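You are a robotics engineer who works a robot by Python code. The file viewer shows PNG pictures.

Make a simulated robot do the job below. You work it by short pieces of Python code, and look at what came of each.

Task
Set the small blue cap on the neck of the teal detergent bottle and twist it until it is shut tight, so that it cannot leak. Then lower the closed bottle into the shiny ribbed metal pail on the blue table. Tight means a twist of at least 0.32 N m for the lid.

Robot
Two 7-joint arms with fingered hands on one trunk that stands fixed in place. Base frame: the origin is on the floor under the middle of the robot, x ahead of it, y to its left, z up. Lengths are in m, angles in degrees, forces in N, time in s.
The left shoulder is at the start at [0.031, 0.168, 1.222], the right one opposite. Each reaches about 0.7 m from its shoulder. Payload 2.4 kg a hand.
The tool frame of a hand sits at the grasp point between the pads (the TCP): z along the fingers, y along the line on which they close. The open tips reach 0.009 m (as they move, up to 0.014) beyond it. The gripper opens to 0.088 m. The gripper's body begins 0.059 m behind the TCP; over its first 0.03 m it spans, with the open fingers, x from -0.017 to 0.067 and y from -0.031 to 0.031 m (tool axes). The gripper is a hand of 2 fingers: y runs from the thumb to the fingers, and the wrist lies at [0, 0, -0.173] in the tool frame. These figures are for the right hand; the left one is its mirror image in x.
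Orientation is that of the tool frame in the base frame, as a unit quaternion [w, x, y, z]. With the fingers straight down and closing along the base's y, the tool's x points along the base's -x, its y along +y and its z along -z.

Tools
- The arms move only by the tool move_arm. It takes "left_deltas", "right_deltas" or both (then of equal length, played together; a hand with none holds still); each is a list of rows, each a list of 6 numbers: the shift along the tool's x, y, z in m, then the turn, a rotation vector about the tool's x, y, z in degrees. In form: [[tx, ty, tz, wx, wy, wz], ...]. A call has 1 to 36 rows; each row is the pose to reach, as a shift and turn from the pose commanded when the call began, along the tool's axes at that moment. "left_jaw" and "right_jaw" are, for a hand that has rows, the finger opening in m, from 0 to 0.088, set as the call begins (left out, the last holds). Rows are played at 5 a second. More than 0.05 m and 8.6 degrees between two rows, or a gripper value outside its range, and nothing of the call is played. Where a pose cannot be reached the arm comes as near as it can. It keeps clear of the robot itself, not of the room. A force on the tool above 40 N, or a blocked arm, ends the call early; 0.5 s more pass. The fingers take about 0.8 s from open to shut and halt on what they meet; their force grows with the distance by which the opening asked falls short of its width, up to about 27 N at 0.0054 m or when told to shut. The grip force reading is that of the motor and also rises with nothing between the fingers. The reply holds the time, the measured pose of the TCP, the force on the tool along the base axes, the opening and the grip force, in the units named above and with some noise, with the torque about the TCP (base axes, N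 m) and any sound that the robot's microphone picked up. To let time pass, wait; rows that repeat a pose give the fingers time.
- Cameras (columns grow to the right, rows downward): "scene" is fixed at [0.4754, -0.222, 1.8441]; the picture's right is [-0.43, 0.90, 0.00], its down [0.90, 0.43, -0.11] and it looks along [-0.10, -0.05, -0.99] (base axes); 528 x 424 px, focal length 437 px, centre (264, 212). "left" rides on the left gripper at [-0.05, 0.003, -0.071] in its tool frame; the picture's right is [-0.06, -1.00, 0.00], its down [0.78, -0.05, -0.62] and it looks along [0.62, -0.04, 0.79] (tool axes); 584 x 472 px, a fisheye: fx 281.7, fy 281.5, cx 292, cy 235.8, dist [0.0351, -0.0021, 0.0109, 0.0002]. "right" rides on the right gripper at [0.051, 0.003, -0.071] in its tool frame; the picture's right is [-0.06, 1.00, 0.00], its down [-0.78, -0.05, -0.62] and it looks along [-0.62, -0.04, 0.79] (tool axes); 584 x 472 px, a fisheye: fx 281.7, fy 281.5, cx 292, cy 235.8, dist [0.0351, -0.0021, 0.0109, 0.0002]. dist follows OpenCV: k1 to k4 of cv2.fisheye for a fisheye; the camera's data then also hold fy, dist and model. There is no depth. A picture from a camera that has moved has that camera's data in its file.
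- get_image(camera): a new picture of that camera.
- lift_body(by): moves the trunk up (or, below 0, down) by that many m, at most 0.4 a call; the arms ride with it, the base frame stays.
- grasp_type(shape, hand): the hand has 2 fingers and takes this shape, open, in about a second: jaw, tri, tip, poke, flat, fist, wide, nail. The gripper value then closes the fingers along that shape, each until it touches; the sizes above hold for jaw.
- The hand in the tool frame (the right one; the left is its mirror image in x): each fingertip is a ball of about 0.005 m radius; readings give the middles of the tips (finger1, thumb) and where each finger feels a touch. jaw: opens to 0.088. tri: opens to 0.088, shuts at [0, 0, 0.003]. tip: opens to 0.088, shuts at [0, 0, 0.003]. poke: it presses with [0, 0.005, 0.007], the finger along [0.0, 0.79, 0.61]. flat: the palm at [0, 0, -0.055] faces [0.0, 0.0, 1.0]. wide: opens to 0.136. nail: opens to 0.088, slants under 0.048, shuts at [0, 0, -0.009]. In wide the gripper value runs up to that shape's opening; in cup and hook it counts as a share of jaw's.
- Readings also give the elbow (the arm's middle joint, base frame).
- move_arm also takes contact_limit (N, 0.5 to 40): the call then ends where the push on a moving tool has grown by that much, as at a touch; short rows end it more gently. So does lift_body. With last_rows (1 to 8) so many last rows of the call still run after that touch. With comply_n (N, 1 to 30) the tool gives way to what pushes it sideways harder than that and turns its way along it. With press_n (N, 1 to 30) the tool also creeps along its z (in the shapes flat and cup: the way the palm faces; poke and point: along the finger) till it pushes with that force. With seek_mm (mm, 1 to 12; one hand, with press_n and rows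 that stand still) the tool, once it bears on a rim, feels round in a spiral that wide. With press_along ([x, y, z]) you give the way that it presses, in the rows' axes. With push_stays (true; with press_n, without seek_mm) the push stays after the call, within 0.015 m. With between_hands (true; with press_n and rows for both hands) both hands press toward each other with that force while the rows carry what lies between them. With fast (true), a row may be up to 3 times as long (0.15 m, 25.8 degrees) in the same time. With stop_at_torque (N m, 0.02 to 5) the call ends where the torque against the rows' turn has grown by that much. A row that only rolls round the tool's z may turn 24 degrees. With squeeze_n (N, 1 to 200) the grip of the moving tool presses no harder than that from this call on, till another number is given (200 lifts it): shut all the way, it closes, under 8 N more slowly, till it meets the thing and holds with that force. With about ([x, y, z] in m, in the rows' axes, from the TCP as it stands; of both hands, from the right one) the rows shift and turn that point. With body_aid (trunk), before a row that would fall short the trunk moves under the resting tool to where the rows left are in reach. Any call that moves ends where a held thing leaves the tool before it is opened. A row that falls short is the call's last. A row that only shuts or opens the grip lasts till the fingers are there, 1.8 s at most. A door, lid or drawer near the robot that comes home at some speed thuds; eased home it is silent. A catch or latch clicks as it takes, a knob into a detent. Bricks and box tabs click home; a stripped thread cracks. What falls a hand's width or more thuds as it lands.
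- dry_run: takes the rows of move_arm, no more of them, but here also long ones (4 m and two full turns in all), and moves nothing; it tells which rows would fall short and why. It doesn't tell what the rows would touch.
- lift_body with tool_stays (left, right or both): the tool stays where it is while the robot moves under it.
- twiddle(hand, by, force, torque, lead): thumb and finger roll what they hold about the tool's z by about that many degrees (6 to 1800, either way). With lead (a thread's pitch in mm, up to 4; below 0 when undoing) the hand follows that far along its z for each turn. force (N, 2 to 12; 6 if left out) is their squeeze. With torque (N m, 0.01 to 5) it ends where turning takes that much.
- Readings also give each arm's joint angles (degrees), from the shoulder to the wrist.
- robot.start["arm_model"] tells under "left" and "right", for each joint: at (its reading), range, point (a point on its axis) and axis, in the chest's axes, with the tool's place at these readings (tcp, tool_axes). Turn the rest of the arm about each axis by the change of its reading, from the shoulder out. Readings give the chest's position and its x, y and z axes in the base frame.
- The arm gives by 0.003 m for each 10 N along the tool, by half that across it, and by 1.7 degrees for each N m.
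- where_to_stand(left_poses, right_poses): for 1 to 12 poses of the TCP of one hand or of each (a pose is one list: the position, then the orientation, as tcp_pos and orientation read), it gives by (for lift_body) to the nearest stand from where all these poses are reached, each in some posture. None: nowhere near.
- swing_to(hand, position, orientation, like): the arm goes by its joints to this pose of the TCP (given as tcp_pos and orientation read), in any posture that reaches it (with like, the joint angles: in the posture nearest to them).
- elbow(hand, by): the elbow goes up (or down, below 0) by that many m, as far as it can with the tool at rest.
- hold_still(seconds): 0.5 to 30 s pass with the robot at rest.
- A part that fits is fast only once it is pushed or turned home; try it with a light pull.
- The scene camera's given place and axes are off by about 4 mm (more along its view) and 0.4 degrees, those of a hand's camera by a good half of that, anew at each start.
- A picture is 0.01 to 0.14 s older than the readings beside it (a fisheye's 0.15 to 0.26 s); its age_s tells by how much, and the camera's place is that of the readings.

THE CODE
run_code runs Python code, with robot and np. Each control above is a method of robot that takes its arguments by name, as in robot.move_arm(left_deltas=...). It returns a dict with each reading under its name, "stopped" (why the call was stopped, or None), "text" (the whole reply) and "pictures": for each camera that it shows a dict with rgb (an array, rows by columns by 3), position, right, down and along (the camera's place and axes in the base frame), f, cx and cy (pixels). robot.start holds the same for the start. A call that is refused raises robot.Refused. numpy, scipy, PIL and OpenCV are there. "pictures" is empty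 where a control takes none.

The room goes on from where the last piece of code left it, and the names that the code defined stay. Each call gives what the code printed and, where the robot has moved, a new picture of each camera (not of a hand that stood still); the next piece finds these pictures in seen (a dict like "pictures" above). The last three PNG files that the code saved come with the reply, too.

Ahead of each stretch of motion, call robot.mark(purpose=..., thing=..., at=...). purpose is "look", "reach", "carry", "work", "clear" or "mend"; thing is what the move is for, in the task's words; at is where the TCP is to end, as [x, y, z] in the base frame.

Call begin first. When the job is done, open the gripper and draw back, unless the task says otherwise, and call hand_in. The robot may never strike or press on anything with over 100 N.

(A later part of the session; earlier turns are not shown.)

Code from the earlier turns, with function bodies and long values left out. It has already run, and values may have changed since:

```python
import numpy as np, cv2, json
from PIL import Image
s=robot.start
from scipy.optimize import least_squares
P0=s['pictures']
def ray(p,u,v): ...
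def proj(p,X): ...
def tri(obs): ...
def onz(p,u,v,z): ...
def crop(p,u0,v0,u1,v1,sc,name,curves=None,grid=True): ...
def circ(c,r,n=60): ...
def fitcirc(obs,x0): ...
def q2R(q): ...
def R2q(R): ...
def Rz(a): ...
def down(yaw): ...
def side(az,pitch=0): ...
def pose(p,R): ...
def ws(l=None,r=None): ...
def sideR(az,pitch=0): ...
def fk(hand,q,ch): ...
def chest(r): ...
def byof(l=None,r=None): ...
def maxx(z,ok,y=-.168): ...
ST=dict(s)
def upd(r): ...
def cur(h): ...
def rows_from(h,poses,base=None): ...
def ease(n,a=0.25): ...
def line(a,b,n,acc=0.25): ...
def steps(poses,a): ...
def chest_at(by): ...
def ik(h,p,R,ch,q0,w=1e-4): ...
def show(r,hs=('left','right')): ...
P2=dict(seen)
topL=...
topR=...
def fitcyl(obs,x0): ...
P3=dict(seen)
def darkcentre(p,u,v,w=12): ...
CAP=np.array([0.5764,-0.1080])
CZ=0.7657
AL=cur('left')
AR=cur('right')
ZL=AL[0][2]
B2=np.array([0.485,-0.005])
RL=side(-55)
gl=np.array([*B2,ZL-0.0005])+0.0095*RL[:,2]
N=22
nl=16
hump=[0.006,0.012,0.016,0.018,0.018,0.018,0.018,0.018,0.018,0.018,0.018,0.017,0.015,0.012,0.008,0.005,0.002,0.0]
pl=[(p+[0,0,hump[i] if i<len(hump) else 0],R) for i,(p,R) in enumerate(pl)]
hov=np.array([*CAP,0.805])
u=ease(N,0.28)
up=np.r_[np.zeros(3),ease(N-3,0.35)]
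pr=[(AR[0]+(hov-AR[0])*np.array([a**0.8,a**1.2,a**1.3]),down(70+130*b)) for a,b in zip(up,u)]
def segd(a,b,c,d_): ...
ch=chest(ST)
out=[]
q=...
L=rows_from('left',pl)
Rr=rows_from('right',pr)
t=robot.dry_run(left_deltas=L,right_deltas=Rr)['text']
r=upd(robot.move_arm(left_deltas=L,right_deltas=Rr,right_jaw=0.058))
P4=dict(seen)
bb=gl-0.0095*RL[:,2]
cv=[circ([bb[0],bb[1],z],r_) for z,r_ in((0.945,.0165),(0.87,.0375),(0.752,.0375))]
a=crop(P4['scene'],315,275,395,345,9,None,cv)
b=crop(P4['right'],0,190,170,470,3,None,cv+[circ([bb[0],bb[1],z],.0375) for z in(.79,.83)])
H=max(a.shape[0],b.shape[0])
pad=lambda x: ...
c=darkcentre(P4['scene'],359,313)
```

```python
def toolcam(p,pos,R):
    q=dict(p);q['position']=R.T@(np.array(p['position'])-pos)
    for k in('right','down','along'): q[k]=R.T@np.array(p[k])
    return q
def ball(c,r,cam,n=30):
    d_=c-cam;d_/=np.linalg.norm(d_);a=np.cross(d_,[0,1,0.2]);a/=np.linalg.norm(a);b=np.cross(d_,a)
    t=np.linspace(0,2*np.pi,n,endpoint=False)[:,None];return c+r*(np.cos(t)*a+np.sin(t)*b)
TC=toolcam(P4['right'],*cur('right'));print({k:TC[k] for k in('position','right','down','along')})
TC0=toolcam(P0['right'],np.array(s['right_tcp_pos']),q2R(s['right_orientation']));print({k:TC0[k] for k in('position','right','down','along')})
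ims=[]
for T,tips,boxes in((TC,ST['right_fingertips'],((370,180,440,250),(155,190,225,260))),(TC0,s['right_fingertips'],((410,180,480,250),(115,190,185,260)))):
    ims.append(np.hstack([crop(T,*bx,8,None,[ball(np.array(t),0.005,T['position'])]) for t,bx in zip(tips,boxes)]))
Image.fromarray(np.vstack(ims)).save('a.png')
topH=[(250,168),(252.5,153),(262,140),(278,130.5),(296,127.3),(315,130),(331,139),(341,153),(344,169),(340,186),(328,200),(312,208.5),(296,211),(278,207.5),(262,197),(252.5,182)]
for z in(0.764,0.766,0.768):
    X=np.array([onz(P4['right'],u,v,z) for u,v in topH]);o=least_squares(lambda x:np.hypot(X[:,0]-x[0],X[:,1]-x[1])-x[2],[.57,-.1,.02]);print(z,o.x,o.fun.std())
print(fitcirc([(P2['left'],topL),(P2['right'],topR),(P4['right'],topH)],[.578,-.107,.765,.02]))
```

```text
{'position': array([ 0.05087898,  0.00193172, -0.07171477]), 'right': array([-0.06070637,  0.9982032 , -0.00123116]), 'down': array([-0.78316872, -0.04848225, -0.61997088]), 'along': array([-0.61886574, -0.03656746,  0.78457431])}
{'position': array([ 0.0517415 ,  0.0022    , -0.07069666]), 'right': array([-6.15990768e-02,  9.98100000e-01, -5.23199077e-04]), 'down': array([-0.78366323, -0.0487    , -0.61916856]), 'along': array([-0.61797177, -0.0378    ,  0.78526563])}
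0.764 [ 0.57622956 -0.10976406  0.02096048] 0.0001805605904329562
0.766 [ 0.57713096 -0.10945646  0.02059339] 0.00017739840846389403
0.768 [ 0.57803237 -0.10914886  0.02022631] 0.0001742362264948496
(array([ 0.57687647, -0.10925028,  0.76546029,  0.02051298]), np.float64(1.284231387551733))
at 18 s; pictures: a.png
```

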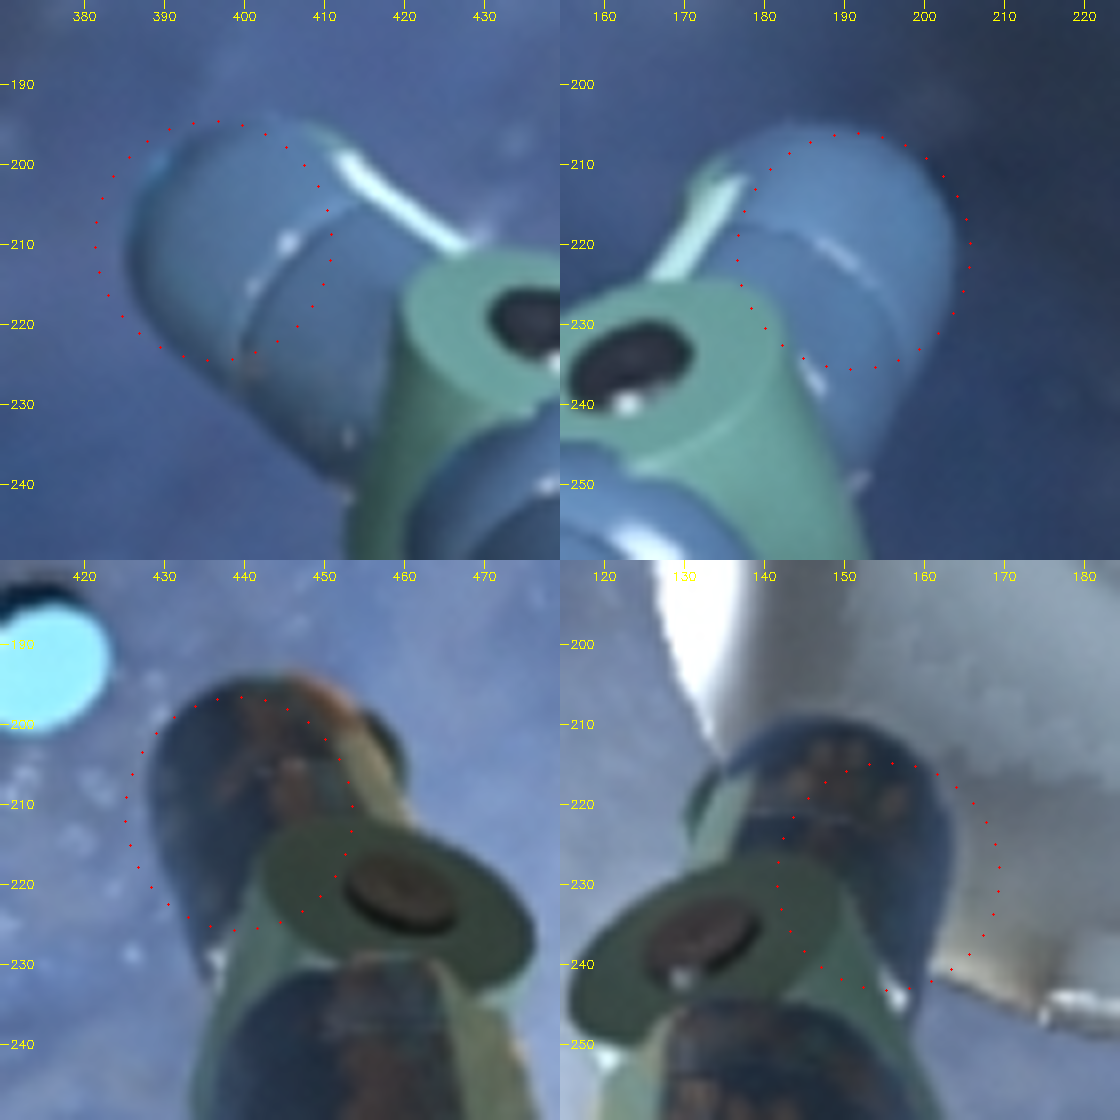

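```python
CAMR=np.array([0.051,0.003,-0.071])
def tcam(p):
    q=dict(p);q['position']=CAMR.copy()
    q['right']=np.array([-0.0612,0.9981,-0.0006]);q['down']=np.array([-0.7835,-0.0486,-0.6195]);q['along']=np.array([-0.6183,-0.0372,0.7851]);return q
p,R=cur('right')
ct=R.T@(np.array([0.5769,-0.1093,0.7655])-P4['right']['position'])+CAMR;print(ct)
dz=ct[2]+0.0030
u=ease(7,0.4)
rows=[[float(ct[0]*min(1,a*1.6)),float((ct[1]+0.0003)*min(1,a*1.6)),float(dz*a),0,0,0] for a in u]
robot.mark(purpose='reach',thing='small blue cap',at=[0.5769,-0.1093,0.7625])
r=upd(robot.move_arm(right_deltas=rows));show(r,['right'])
if not r['stopped'] and abs(r['right_wrist_force'][2])<4:
    r=upd(robot.move_arm(right_deltas=[[0]*6],right_jaw=0.0,squeeze_n=20));print(r['text'])
```

```text
[-0.00233229  0.00189897  0.04182196]
stopped: None clock 20.7
right {'tcp_pos': [0.5753, -0.1114, 0.7606], 'orientation': [0.002, 0.985, 0.175, -0.001], 'wrist_force': [0.1, -0.2, -0.6], 'torque': [-0.05, -0.01, 0.01], 'gripper_width': 0.0563, 'finger_force': 0.0, 'shape': 'jaw', 'fingertips': [[-0.0001, 0.0338, 0.0043], [0.0002, -0.0352, 0.0033]], 'joint angles': [104.0, 16.2, -87.2, 47.7, -91.7, 92.8, -78.7], 'elbow': [0.3423, -0.2167, 0.9248]}
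clock: 22.2
left_tcp_pos: [0.4909, -0.0133, 0.8193]
left_orientation: [0.627, 0.326, 0.628, -0.326]
left_wrist_force: [0.2, 0.6, -3.7]
left_mean force: [0.07, 0.12, -3.45]
left_torque: [0.0, 0.0, -0.03]
left_gripper_width: 0.0635
left_finger_force: 24.4
left_shape: jaw
left_fingertips: [[0.0005, 0.0367, 0.003], [-0.0002, -0.0378, 0.0037]]
left_touch: [[-0.0004, 0.0369, -0.0024], [0.0, -0.0356, -0.0152]]
left_joint angles: [47.6, 33.6, -40.9, 114.5, 57.5, -23.8, 84.2]
left_elbow: [0.2277, 0.3003, 0.7409]
right_tcp_pos: [0.5754, -0.1113, 0.7606]
right_orientation: [0.002, 0.985, 0.175, -0.001]
right_wrist_force: [0.1, -0.5, -0.4]
right_mean force: [0.1, -0.08, -0.23]
right_torque: [0.02, 0.02, -0.01]
right_gripper_width: 0.0343
right_finger_force: 15.2
right_shape: jaw
right_fingertips: [[0.0, 0.0196, 0.0037], [0.0006, -0.0252, 0.0024]]
right_touch: [[0.0016, 0.017, 0.0033], [0.0014, -0.0221, 0.0035]]
right_joint angles: [104.0, 16.2, -87.2, 47.7, -91.7, 92.8, -78.7]
right_elbow: [0.3423, -0.2167, 0.9248]
right joints allow a turn about the tool's z of: [250.0, -90.0]
trunk travel left (down, up): [-0.151, 0.699]
chest position: [0.0618, -0.0001, 0.9229]
chest axes: [[0.9731, -0.0001, -0.2305], [0.0, 1.0, -0.0002], [0.2305, 0.0002, 0.9731]]
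at 22 s; pictures: scene, right, left
```

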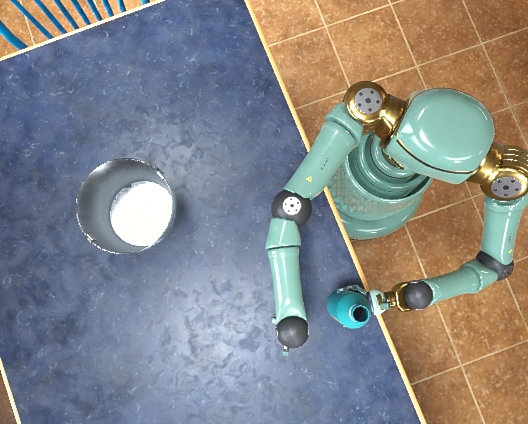

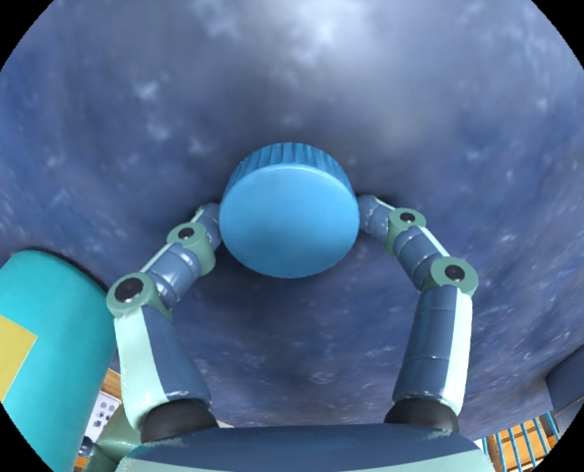

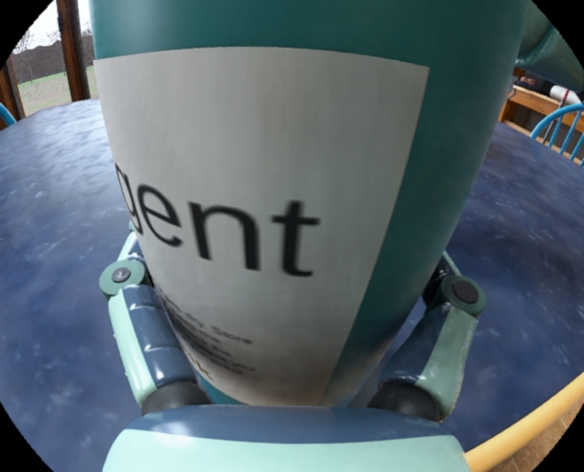

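```python
P5=dict(seen);ST5=dict(ST)
T=tcam(P5['right'])
crop(T,195,130,395,290,5,'a.png',[circ([0,0,-0.004],0.0205),circ([0,0,0.012],0.0205)])
def lcam(p):
    q=dict(p);q['position']=np.array([-0.050,0.003,-0.071])
    return q
TL3=toolcam(P3['left'],np.array([0.3995,-0.187,0.8196]),q2R([0.574,0.416,0.57,-0.416]));TL5=toolcam(P5['left'],*cur('left'))
print({k:TL3[k] for k in('position','right','down','along')});print({k:TL5[k] for k in('position','right','down','along')})
ims=[]
for P in(P3,P4,P5):
    ims.append(crop(P['left'],70,0,550,410,1,None,None,False))
Image.fromarray(np.hstack(ims)).save('b.png')
a=crop(P4['scene'],315,275,395,345,9,None,cv);b=crop(P5['scene'],315,275,395,345,9,None,cv)
Image.fromarray(np.hstack([a,b])).save('c.png')
c=darkcentre(P5['scene'],359,313);print(c,onz(P5['scene'],*c,0.945),bb)
```

```text
{'position': array([-0.04861573,  0.00362768, -0.07149944]), 'right': array([-0.06250759, -0.9980792 ,  0.0029286 ]), 'down': array([ 0.7838126 , -0.05087981, -0.61889724]), 'along': array([ 0.61778129, -0.03639136,  0.78544938])}
{'position': array([-0.04941218,  0.00364326, -0.07191045]), 'right': array([-6.13484370e-02, -9.98119108e-01, -7.11625744e-04]), 'down': array([ 0.78420833, -0.04783211, -0.61865598]), 'along': array([ 0.61743978, -0.03853514,  0.78567884])}
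(np.float64(359.69826084388933), np.float64(313.67100717512625)) [ 0.4866061  -0.00297788  0.945     ] [ 0.485  -0.005   0.8191]
at 22 s; pictures: a.png, b.png, c.png
```

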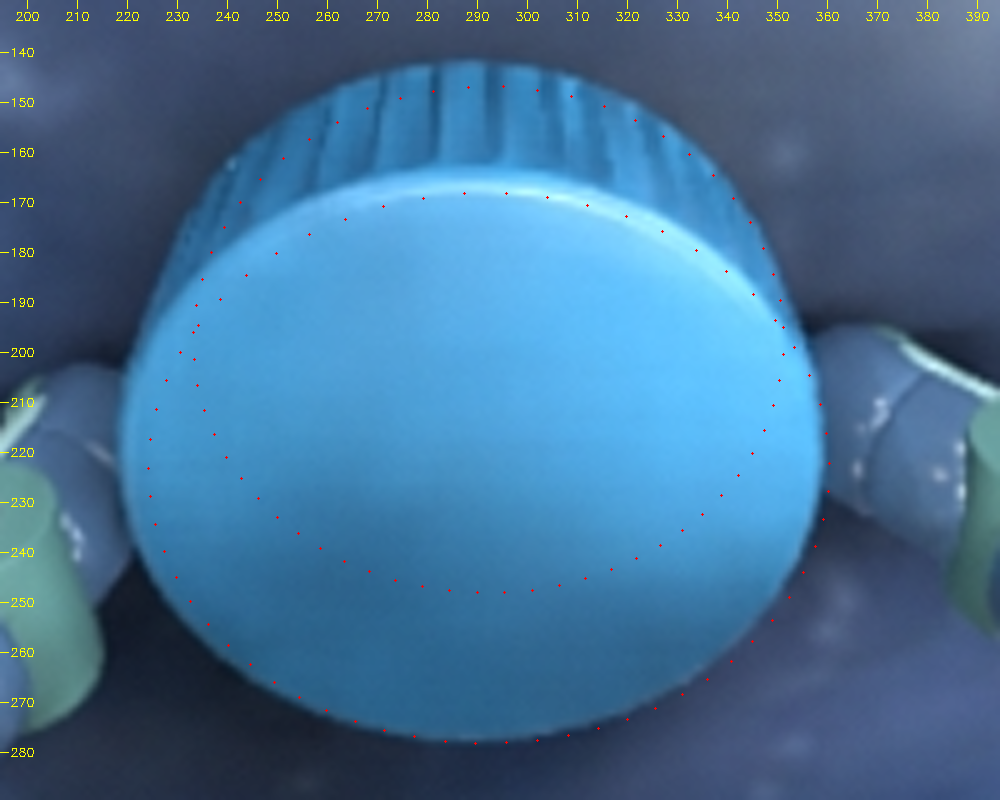

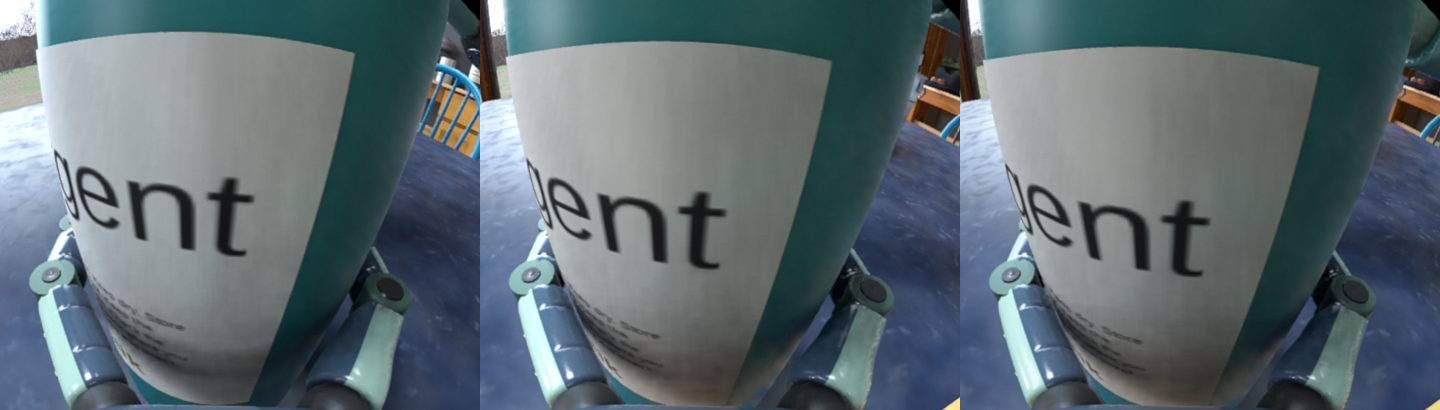

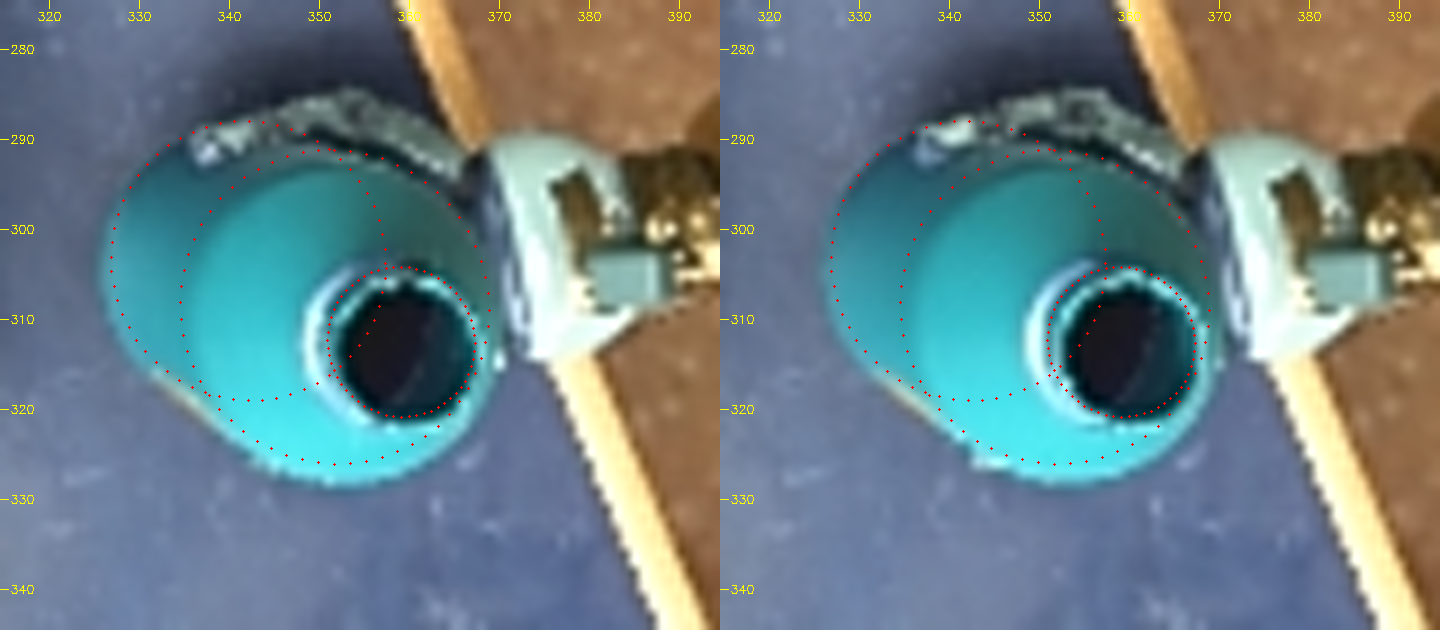

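```python
AR=cur('right');tg=np.array([0.535,-0.122,0.808])
u=ease(7,0.4)
pr=[(AR[0]+(tg-AR[0])*np.array([a**1.8,a**1.8,a**0.8]),down(200.2+22*a**1.5)) for a in u]
print(steps(pr,AR))
Rr=rows_from('right',pr);L=[[0.0015*float(a),0,0,0,0,0] for a in u]
t=robot.dry_run(left_deltas=L,right_deltas=Rr)['text'];print(t)
if t.startswith('every row'):
    robot.mark(purpose='carry',thing='small blue cap',at=[0.486,-0.003,0.985])
    r=upd(robot.move_arm(left_deltas=L,right_deltas=Rr));show(r)
    if not r['stopped'] and r['right_gripper_width']>0.028:
        r=upd(robot.lift_body(by=0.185,tool_stays='left'));print(r['text'])
```

```text
(np.float64(0.014927466030562145), np.float64(5.916321278985862))
every row is in reach
left fingertips at the last pose, as now bent (base frame): [[0.523, 0.007, 0.818], [0.462, -0.036, 0.818]]
right fingertips at the last pose, as now bent (base frame): [[0.549, -0.136, 0.805], [0.519, -0.103, 0.805]]
stopped: None clock 24.6
left {'tcp_pos': [0.4914, -0.0115, 0.8192], 'orientation': [0.627, 0.326, 0.628, -0.325], 'wrist_force': [-0.1, -0.7, 2.9], 'torque': [0.02, -0.04, 0.0], 'gripper_width': 0.0627, 'finger_force': 23.8, 'shape': 'jaw', 'fingertips': [[0.0005, 0.0367, 0.003], [-0.0002, -0.0378, 0.0037]], 'touch': [[0.0001, 0.0368, -0.0019], [0.0004, -0.0364, -0.0153]], 'joint angles': [47.8, 33.8, -41.2, 114.1, 58.1, -23.3, 83.7], 'elbow': [0.2287, 0.3022, 0.7366]}
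right {'tcp_pos': [0.5351, -0.1238, 0.8068], 'orientation': [0.0, 0.934, 0.357, 0.0], 'wrist_force': [-0.1, 0.8, 0.3], 'torque': [-0.01, -0.01, 0.03], 'gripper_width': 0.0333, 'finger_force': 20.4, 'shape': 'jaw', 'fingertips': [[0.0, 0.0196, 0.0037], [-0.0005, -0.0231, 0.0014]], 'touch': [[-0.0003, 0.0178, 0.0032], [0.0009, -0.021, 0.0021]], 'joint angles': [108.1, 26.9, -84.8, 67.9, -88.7, 98.4, -90.6], 'elbow': [0.3286, -0.2642, 0.9469]}
clock: 28.1
left_tcp_pos: [0.4914, -0.0114, 0.8189]
left_orientation: [0.627, 0.326, 0.628, -0.326]
left_wrist_force: [-0.3, 0.8, 5.2]
left_torque: [0.04, -0.02, 0.0]
left_gripper_width: 0.0617
left_finger_force: 23.5
left_shape: jaw
left_fingertips: [[-0.0001, 0.0364, 0.0033], [0.0001, -0.0379, 0.0022]]
left_touch: [[-0.0003, 0.0362, -0.0032], [-0.0004, -0.037, -0.0161]]
left_joint angles: [60.5, 30.3, -97.6, 74.1, 61.0, 31.2, 92.8]
left_elbow: [0.2428, 0.2806, 0.9592]
right_tcp_pos: [0.5352, -0.1213, 0.9915]
right_orientation: [0.0, 0.934, 0.356, 0.0]
right_wrist_force: [-0.1, -0.4, -0.6]
right_torque: [0.01, 0.0, 0.04]
right_gripper_width: 0.0333
right_finger_force: 20.2
right_shape: jaw
right_fingertips: [[0.0, 0.0196, 0.0037], [-0.0005, -0.0231, 0.0014]]
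right_touch: [[0.0004, 0.0176, 0.003], [0.0013, -0.0216, 0.0017]]
right_joint angles: [100.5, 18.8, -84.4, 50.6, -90.9, 98.4, -99.9]
right_elbow: [0.3071, -0.229, 1.1304]
trunk travel left (down, up): [-0.336, 0.514]
chest position: [0.0276, -0.0003, 1.1051]
chest axes: [[0.9951, 0.0, -0.0985], [0.0, 1.0, -0.0001], [0.0985, 0.0002, 0.9951]]
at 28 s; pictures: scene, right, left
```

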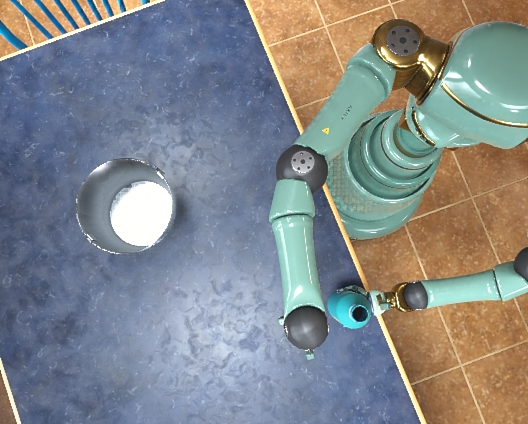

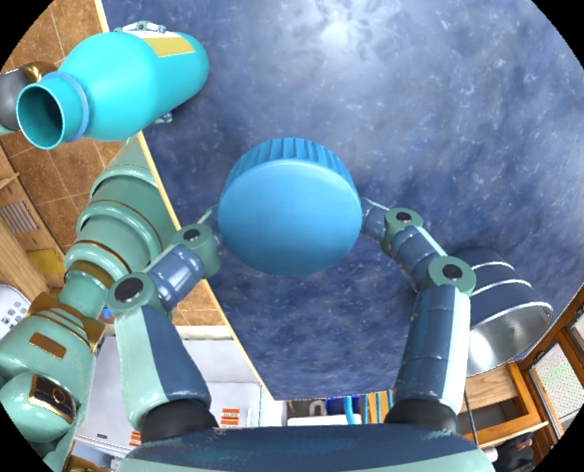

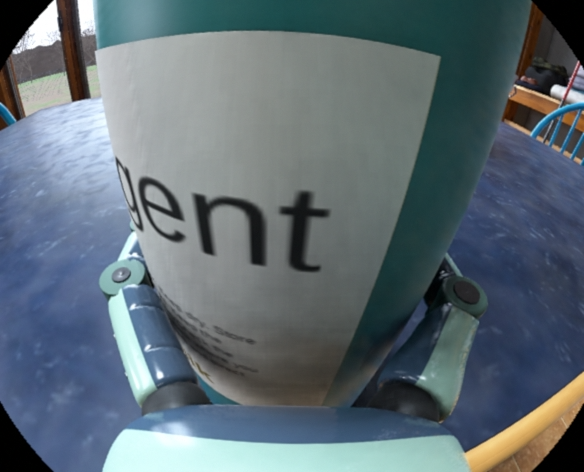

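```python
P6=dict(seen);ST6=dict(ST)
T=tcam(P6['right'])
crop(T,195,125,395,290,5,'a.png')
c=darkcentre(P6['scene'],359,313);print(c,onz(P6['scene'],*c,0.945))
NK=np.array([0.486,-0.002,0.945])
crop(P6['right'],5,15,220,160,5,'b.png',[circ(NK,.0168),circ([*NK[:2],0.752],.0375),circ([*NK[:2],0.87],.0375)])
```

```text
(np.float64(359.3832001121862), np.float64(313.66475950077125)) [ 0.48686706 -0.00355729  0.945     ]
at 28 s; pictures: a.png, b.png
```

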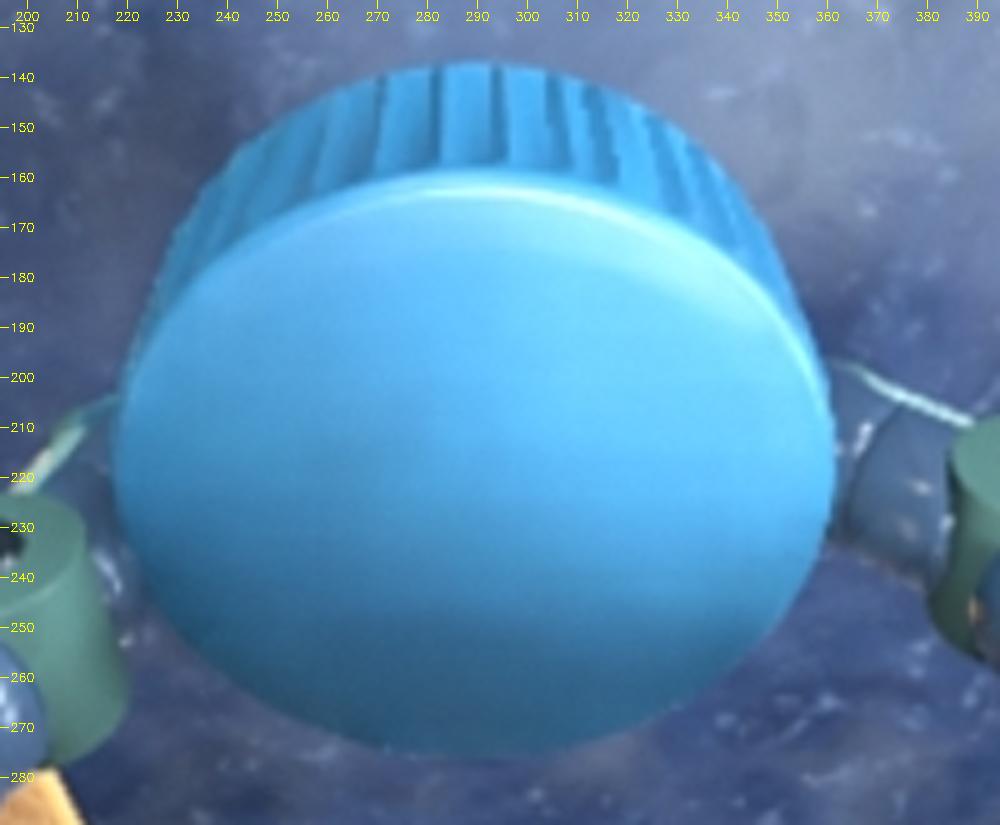

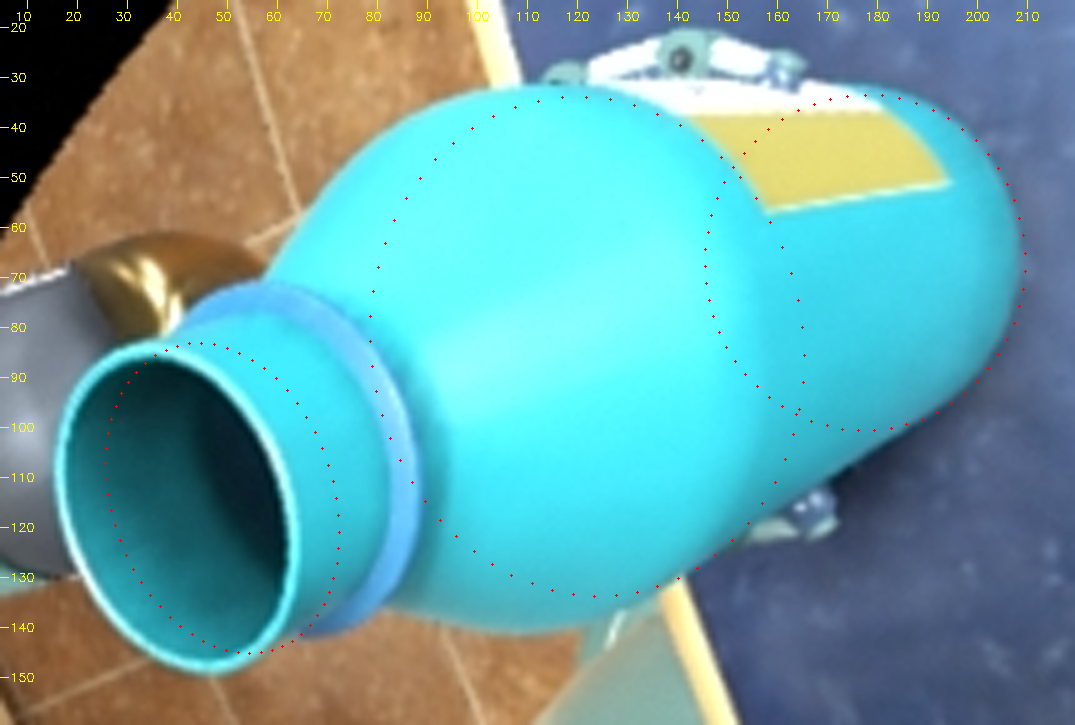

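```python
def circ3(c,n,r,N=80):
    n=np.array(n,float);n/=np.linalg.norm(n);a=np.cross([0,1,0],n);a/=np.linalg.norm(a);b=np.cross(n,a)
    t=np.linspace(0,2*np.pi,N,endpoint=False)[:,None];return np.array(c)+r*(np.cos(t)*a+np.sin(t)*b)
def circres(p,pts,c,n,r):
    n=np.array(n,float);n/=np.linalg.norm(n);out=[]
    for u,v in pts:
        o,d_=ray(p,u,v);t=((c-o)@n)/(d_@n);X=o+d_*t
        out.append((np.linalg.norm(X-c)-r)/t*p['f'])
    return np.array(out)
nk6=[(15.5,108),(17,96),(23,86.5),(35,82.3),(46,86),(56,97),(62.5,111),(64.3,125),(62,139),(55,147),(45,149.5),(34,145),(24,134),(17.5,121)]
c=darkcentre(P6['scene'],359,313)
for z in(0.948,0.951,0.954,0.957):
    o=least_squares(lambda x:circres(P6['right'],nk6,np.array([x[0],x[1],z]),[0,0,1],x[2]),[.486,0,.017]);print(z,o.x.round(4),o.fun.std().round(2),onz(P6['scene'],*c,z).round(4))
nkL=[(448,89),(451,77),(458,70.5),(466,68.3),(475,72),(481,81),(482,90),(478,100),(471,106),(463,107.7),(454,104),(449.5,97)]
nkR=[(424.3,146),(427,139),(433,134),(439,133),(445,137),(447.3,144),(445,151),(439,156.5),(433,158),(427,155)]
print(fitcirc([(P0['left'],nkL),(P0['right'],nkR)],[.395,-.18,.95,.017]))
for z in(0.948,0.951,0.954,0.957):
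    o=least_squares(lambda x:circres(P0['left'],nkL,np.array([x[0],x[1],z]),[0,0,1],x[2]),[.395,-.18,.017]);print(z,o.x.round(4),onz(P0['scene'],297.55,235.42,z).round(4))
cap6=[(217,215),(219.5,200),(230,182),(250,167),(270,160.5),(290,158.3),(310,160.5),(330,168),(348,182),(358.5,200),(361.5,217),(359,233),(348,252),(330,266.5),(310,274),(290,276.3),(270,274),(250,266),(232,251),(221,233)]
cap6b=[(232,167),(245,152),(265,141),(290,137),(312,140),(332,150),(346,166)]
cap5=[(218.5,217),(221,202),(232,184),(250,171.5),(270,165),(290,163.3),(310,166),(330,174),(346,187),(356,203),(359,220),(356,236),(346,254),(330,268),(310,275.5),(290,277.7),(270,275.5),(250,267),(233,252),(222,234)]
cap5b=[(233,172),(246,157),(265,146),(290,141.7),(312,145),(330,154),(344,171)]
def fitcap(T,top,bot,r=0.0205):
    def res(x):
        n=np.array([x[3],x[4],1.]);n/=np.linalg.norm(n)
        return np.r_[circres(T,top,x[:3],n,r),circres(T,bot,x[:3]+n*x[5],n,r)]
    o=least_squares(res,[0,0,-.005,0,0,.015]);return o.x.round(4),np.degrees(o.x[3:5]).round(1),o.fun.std().round(2)
print(fitcap(tcam(P5['right']),cap5,cap5b));print(fitcap(tcam(P6['right']),cap6,cap6b))
```

```text
0.948 [0.4841 0.0015 0.018 ] 0.33 [ 0.4868 -0.0043  0.948 ]
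0.951 [ 0.4865 -0.0008  0.0175] 0.33 [ 0.4868 -0.005   0.951 ]
0.954 [ 0.4889 -0.0032  0.0171] 0.33 [ 0.4868 -0.0057  0.954 ]
0.957 [ 0.4912 -0.0056  0.0166] 0.33 [ 0.4867 -0.0065  0.957 ]
(array([ 0.39484428, -0.17990313,  0.94585087,  0.01733642]), np.float64(0.414443229036479))
0.948 [ 0.3953 -0.1786  0.0172] [ 0.3973 -0.1828  0.948 ]
0.951 [ 0.3954 -0.1767  0.0169] [ 0.3975 -0.183   0.951 ]
0.954 [ 0.3956 -0.1748  0.0167] [ 0.3978 -0.1831  0.954 ]
0.957 [ 0.3958 -0.1728  0.0165] [ 0.3981 -0.1832  0.957 ]
(array([ 0.0024, -0.001 , -0.0058, -0.002 ,  0.0241,  0.0163]), array([-0.1,  1.4]), np.float64(0.67))
(array([ 0.0044, -0.0006, -0.0073,  0.0115,  0.0097,  0.0161]), array([0.7, 0.6]), np.float64(0.59))
at 28 s; pictures: none, as the robot has not moved
```

```python
NK=np.array([0.4868,-0.0015,0.951]);YW=298
AR=cur('right');Rt=down(YW)
tg=np.array([*NK[:2],0.985])-0.037*Rt[:,0]
u=ease(12,0.25)
pr=[(AR[0]+(tg-AR[0])*a,down(221.8+(YW-221.8)*a)) for a in u]
print(steps(pr,AR),tg)
q=ST['right_joint angles'];ch=chest(ST)
for p,R in pr+[(np.array([*NK[:2],.955]),Rt)]: q,e=ik('right',p,R,ch,q)
print(q.round(1),e)
Rr=rows_from('right',pr)
t=robot.dry_run(right_deltas=Rr)['text'];print(t)
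if t.startswith('every row') and q[6]>-170:
    r=upd(robot.move_arm(right_deltas=Rr,squeeze_n=8));print(r['text'])
```

```text
(np.float64(0.010302153466907688), np.float64(8.46666666666669)) [ 0.50417045 -0.03416906  0.985     ]
[  96.2    9.5  -85.4   62.4  -91.5   94.4 -155.1] 1.83454814277979e-06
every row is in reach
right fingertips at the last pose, as now bent (base frame): [[0.521, -0.025, 0.983], [0.484, -0.045, 0.984]]
clock: 30.8
left_tcp_pos: [0.4914, -0.0114, 0.819]
left_orientation: [0.627, 0.326, 0.628, -0.326]
left_wrist_force: [1.1, -0.7, 2.4]
left_torque: [0.0, -0.03, -0.01]
left_gripper_width: 0.0617
left_finger_force: 24.6
left_shape: jaw
left_fingertips: [[-0.0001, 0.0364, 0.0033], [0.0001, -0.0379, 0.0022]]
left_touch: [[-0.0003, 0.0376, -0.0025], [0.0, -0.0368, -0.0152]]
left_joint angles: [60.4, 30.4, -97.5, 74.3, 61.1, 31.0, 92.6]
left_elbow: [0.2428, 0.2806, 0.9592]
right_tcp_pos: [0.504, -0.0342, 0.9861]
right_orientation: [0.002, 0.511, 0.859, 0.001]
right_wrist_force: [0.5, 0.3, 0.3]
right_torque: [-0.01, 0.02, -0.04]
right_gripper_width: 0.0335
right_finger_force: 8.0
right_shape: jaw
right_fingertips: [[0.0, 0.0196, 0.0037], [-0.0001, -0.0239, 0.0035]]
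right_touch: [[0.0014, 0.017, 0.0027], [0.0009, -0.0207, 0.003]]
right_joint angles: [99.7, 12.2, -84.0, 59.8, -90.1, 97.8, -160.6]
right_elbow: [0.3135, -0.1984, 1.1289]
right joints allow a turn about the tool's z of: [330.0, -10.0]
trunk travel left (down, up): [-0.336, 0.514]
chest position: [0.0278, -0.0002, 1.1051]
chest axes: [[0.9951, 0.0, -0.0987], [0.0, 1.0, -0.0003], [0.0987, 0.0003, 0.9951]]
at 31 s; pictures: scene, right, left
```

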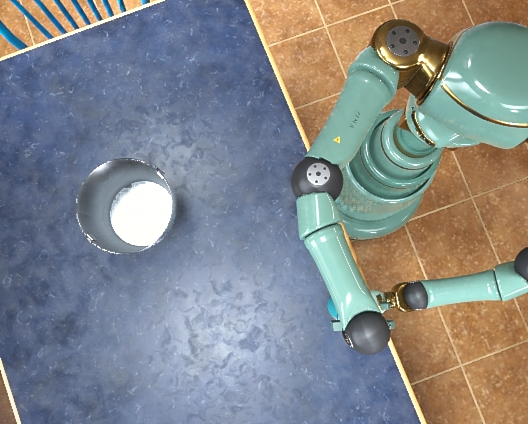

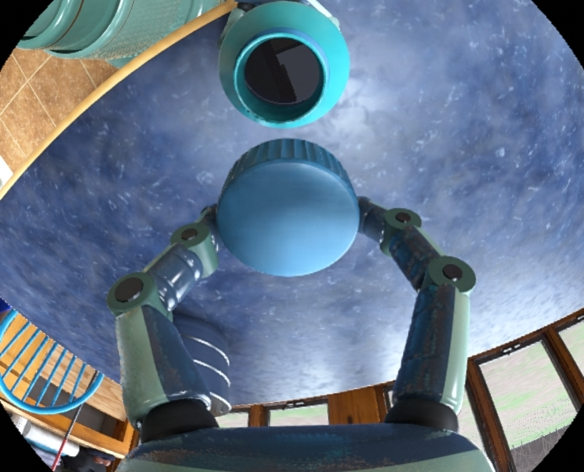

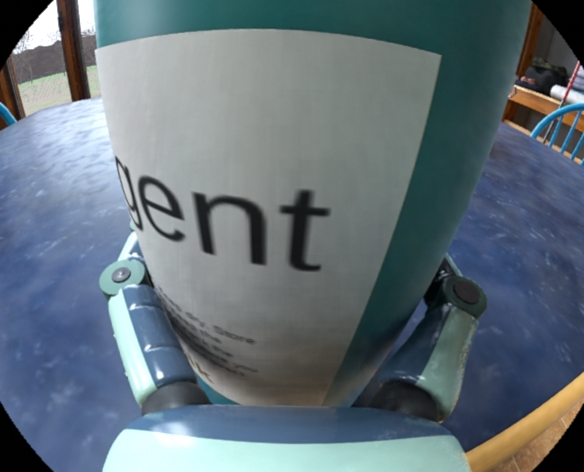

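```python
P7=dict(seen);ST7=dict(ST);T=tcam(P7['right'])
crop(T,205,0,365,135,7,'a.png')
crop(T,195,125,395,290,5,'b.png')
```

```text
at 31 s; pictures: a.png, b.png
```

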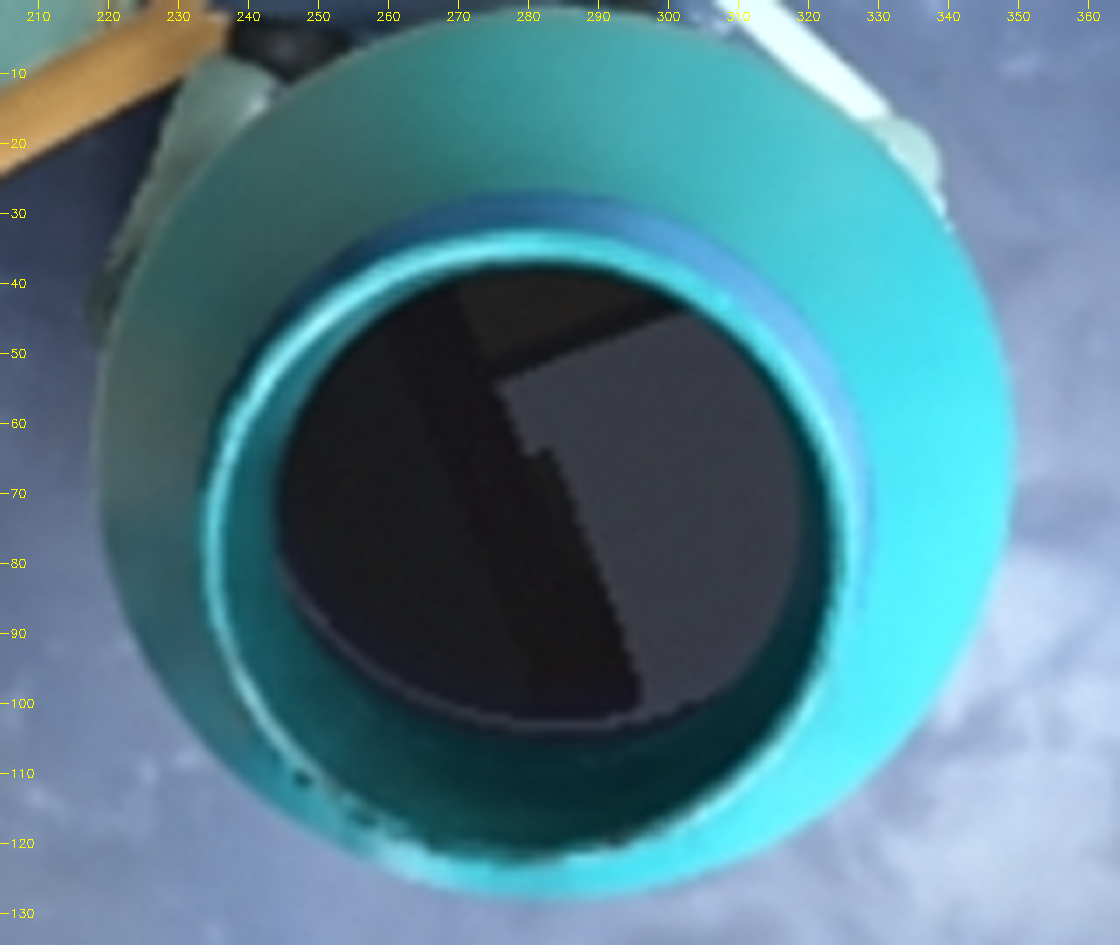

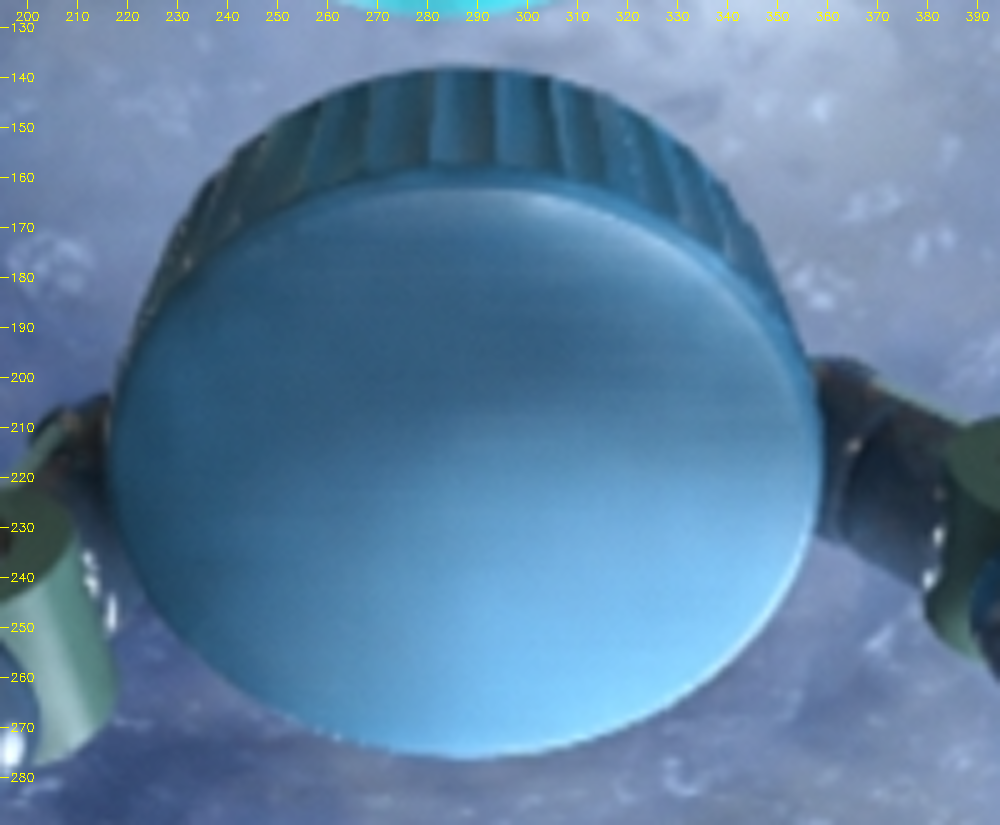

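```python
nk7=[(233,78),(235,62),(243,48),(256,37.7),(270,33),(281,32.3),(295,34.7),(308,41.5),(319,53),(325,66),(326.5,78),(324,94),(316,108),(303,118.5),(290,123),(278,124),(262,121),(249,112.5),(239,100),(234.3,88)]
cap7=[(216,215),(218.5,200),(229,182),(249,167),(268,160.5),(288,158.3),(308,160.7),(328,168.5),(346,182.5),(356,200),(359,217),(356.5,233),(346,252),(328,266.5),(308,274),(288,276.3),(268,274),(248,266),(230.5,251),(220,233)]
cap7b=[(231,167),(244,152),(264,141.5),(288,137.7),(310,140.5),(330,150.5),(344,166)]
for rr in(0.0195,0.020,0.0205): print(rr,fitcap(T,cap7,cap7b,rr))
for rr in(0.0168,0.0173,0.0178):
    o=least_squares(lambda x:circres(T,nk7,x,[0,0,1],rr),[.037,0,.035]);p,R=cur('right');print(rr,o.x.round(4),o.fun.std().round(2),(p+R@o.x).round(4))
T6=tcam(P6['right'])
def basecam(Tc,st):
    p=np.array(st['right_tcp_pos']);R=q2R(st['right_orientation']);q=dict(Tc);q['position']=p+R@Tc['position']
    for k in('right','down','along'): q[k]=R@Tc[k]
    return q
print(fitcirc([(basecam(T6,ST6),nk6),(basecam(T,ST7),nk7)],[.486,0,.95,.017]))
print(fitcirc([(P6['right'],nk6),(P7['right'],nk7)],[.486,0,.95,.017]))
body7=[(217.5,62),(221,42),(232,23),(250,8),(270,1.5),(284,0.5),(305,4),(325,15),(340,33),(349,56),(348,78),(340,97),(325,113),(305,124),(284,128),(262,124.5),(242,114),(228,99),(220,81)]
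o=least_squares(lambda x:circres(T,body7,x,[0,0,1],0.036),[.037,0,.1]);print(o.x,o.fun.std())
```

```text
0.0195 (array([ 0.0064, -0.0009, -0.0099,  0.0012,  0.0051,  0.0156]), array([0.1, 0.3]), np.float64(0.64))
0.02 (array([ 0.0052, -0.001 , -0.0083,  0.0012,  0.0051,  0.016 ]), array([0.1, 0.3]), np.float64(0.64))
0.0205 (array([ 0.0041, -0.0011, -0.0068,  0.0012,  0.0051,  0.0164]), array([0.1, 0.3]), np.float64(0.64))
0.0168 [ 0.0389 -0.0021  0.0337] 0.45 [ 0.4838 -0.001   0.9523]
0.0173 [ 0.0385 -0.0022  0.0368] 0.45 [ 0.4838 -0.0014  0.9492]
0.0178 [ 0.0382 -0.0024  0.0399] 0.45 [ 0.4839 -0.0018  0.9461]
(array([ 0.48433037, -0.00107992,  0.94854685,  0.01748577]), np.float64(1.8836031710615257))
(array([ 0.48614833, -0.00117002,  0.95101386,  0.01738101]), np.float64(0.6094745546611139))
[ 0.03955279 -0.00251802  0.09145227] 0.34940692766627596
at 31 s; pictures: none, as the robot has not moved
```

```python
dx,dy=0.0338,-0.0012
prof=[(0.12,0.001),(0.35,0.003),(0.6,0.006),(0.82,0.010),(0.95,0.014),(1,0.018),(1,0.021),(1,0.024),(1,0.0265),(1,0.029),(1,0.031),(1,0.033),(1,0.035),(1,0.037),(1,0.039),(1,0.041),(1,0.043)]
rows=[[dx*a,dy*a,z,0,0,0] for a,z in prof]
p7=cur('right')
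robot.mark(purpose='carry',thing='small blue cap, onto the neck of the bottle',at=[0.488,-0.005,0.95])
r=upd(robot.move_arm(right_deltas=rows,contact_limit=3.0));print(r['text'])
print(p7[1].T@(cur('right')[0]-p7[0]))
```

```text
clock: 34.4
left_tcp_pos: [0.4916, -0.0114, 0.8193]
left_orientation: [0.627, 0.327, 0.628, -0.326]
left_wrist_force: [0.1, -0.8, -2.0]
left_torque: [-0.02, -0.03, -0.01]
left_gripper_width: 0.0618
left_finger_force: 23.5
left_shape: jaw
left_fingertips: [[-0.0001, 0.0364, 0.0033], [0.0001, -0.0379, 0.0022]]
left_touch: [[-0.0001, 0.0372, -0.0032], [-0.0001, -0.0366, -0.0164]]
left_joint angles: [60.5, 30.4, -97.4, 74.4, 61.1, 30.9, 92.7]
left_elbow: [0.2428, 0.2806, 0.9592]
right_tcp_pos: [0.4877, -0.0039, 0.9568]
right_orientation: [0.001, 0.513, 0.858, 0.0]
right_wrist_force: [0.4, 0.2, 2.0]
right_torque: [0.03, -0.04, 0.01]
right_gripper_width: 0.0343
right_finger_force: 8.4
right_shape: jaw
right_fingertips: [[-0.0001, 0.0191, 0.0028], [0.0009, -0.0256, 0.0027]]
right_touch: [[0.0003, 0.0169, 0.0033], [0.0003, -0.0216, 0.0028]]
right_joint angles: [96.6, 10.6, -85.3, 64.7, -91.4, 94.7, -154.2]
right_elbow: [0.3121, -0.1894, 1.1123]
right joints allow a turn about the tool's z of: [330.0, -10.0]
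trunk travel left (down, up): [-0.334, 0.516]
chest position: [0.0281, 0.0, 1.105]
chest axes: [[0.9951, -0.0001, -0.0989], [0.0, 1.0, -0.0004], [0.0989, 0.0004, 0.9951]]
stopped in row 13 (right hand): the force on the tool changed by as much as was asked; the commanded pose now lies on the row's line, as far along as the tool got
[3.44765351e-02 2.60459636e-05 2.92170815e-02]
at 34 s; pictures: scene, right, left
```

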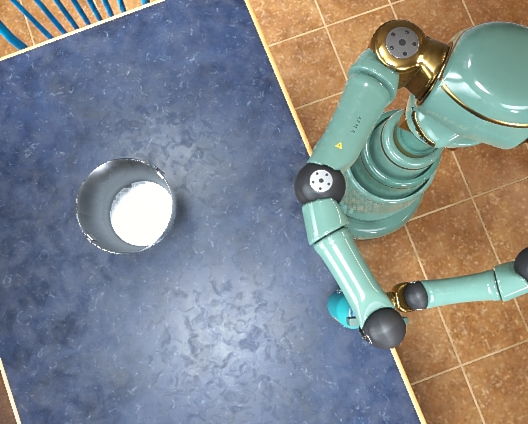

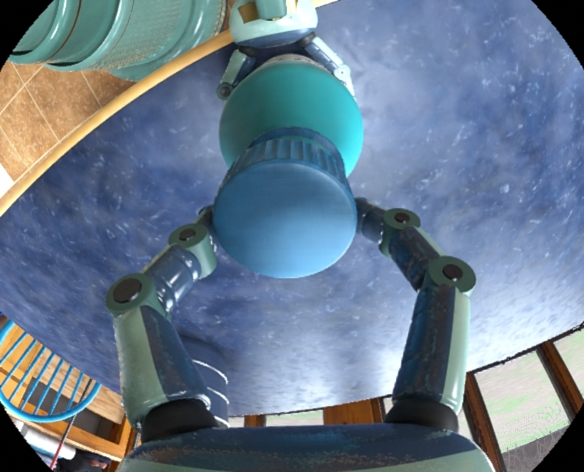

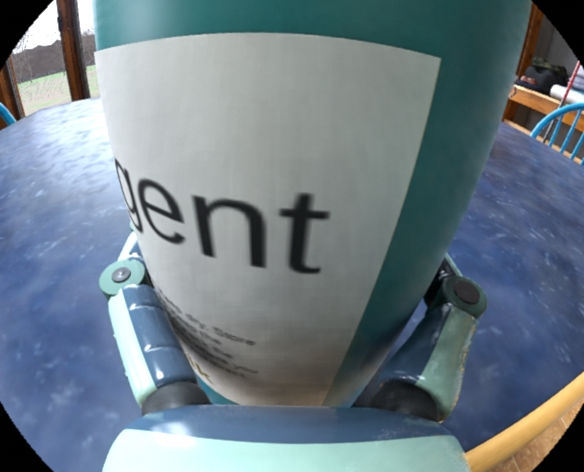

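```python
P8=dict(seen);ST8=dict(ST);T=tcam(P8['right'])
sh=np.array([0.0340,-0.0006,0.0292])
nc=np.array([0.0386,-0.0022,0.0355])-sh
crop(T,195,50,385,290,4,'a.png',[circ3(nc,[0,0,1],.0173),circ3(np.array([0.03955,-0.0025,0.0915])-sh,[0,0,1],.036)])
crop(T,215,110,360,200,8,'b.png')
crop(tcam(P7['right']),215,110,360,200,8,'c.png')
```

```text
at 34 s; pictures: a.png, b.png, c.png
```

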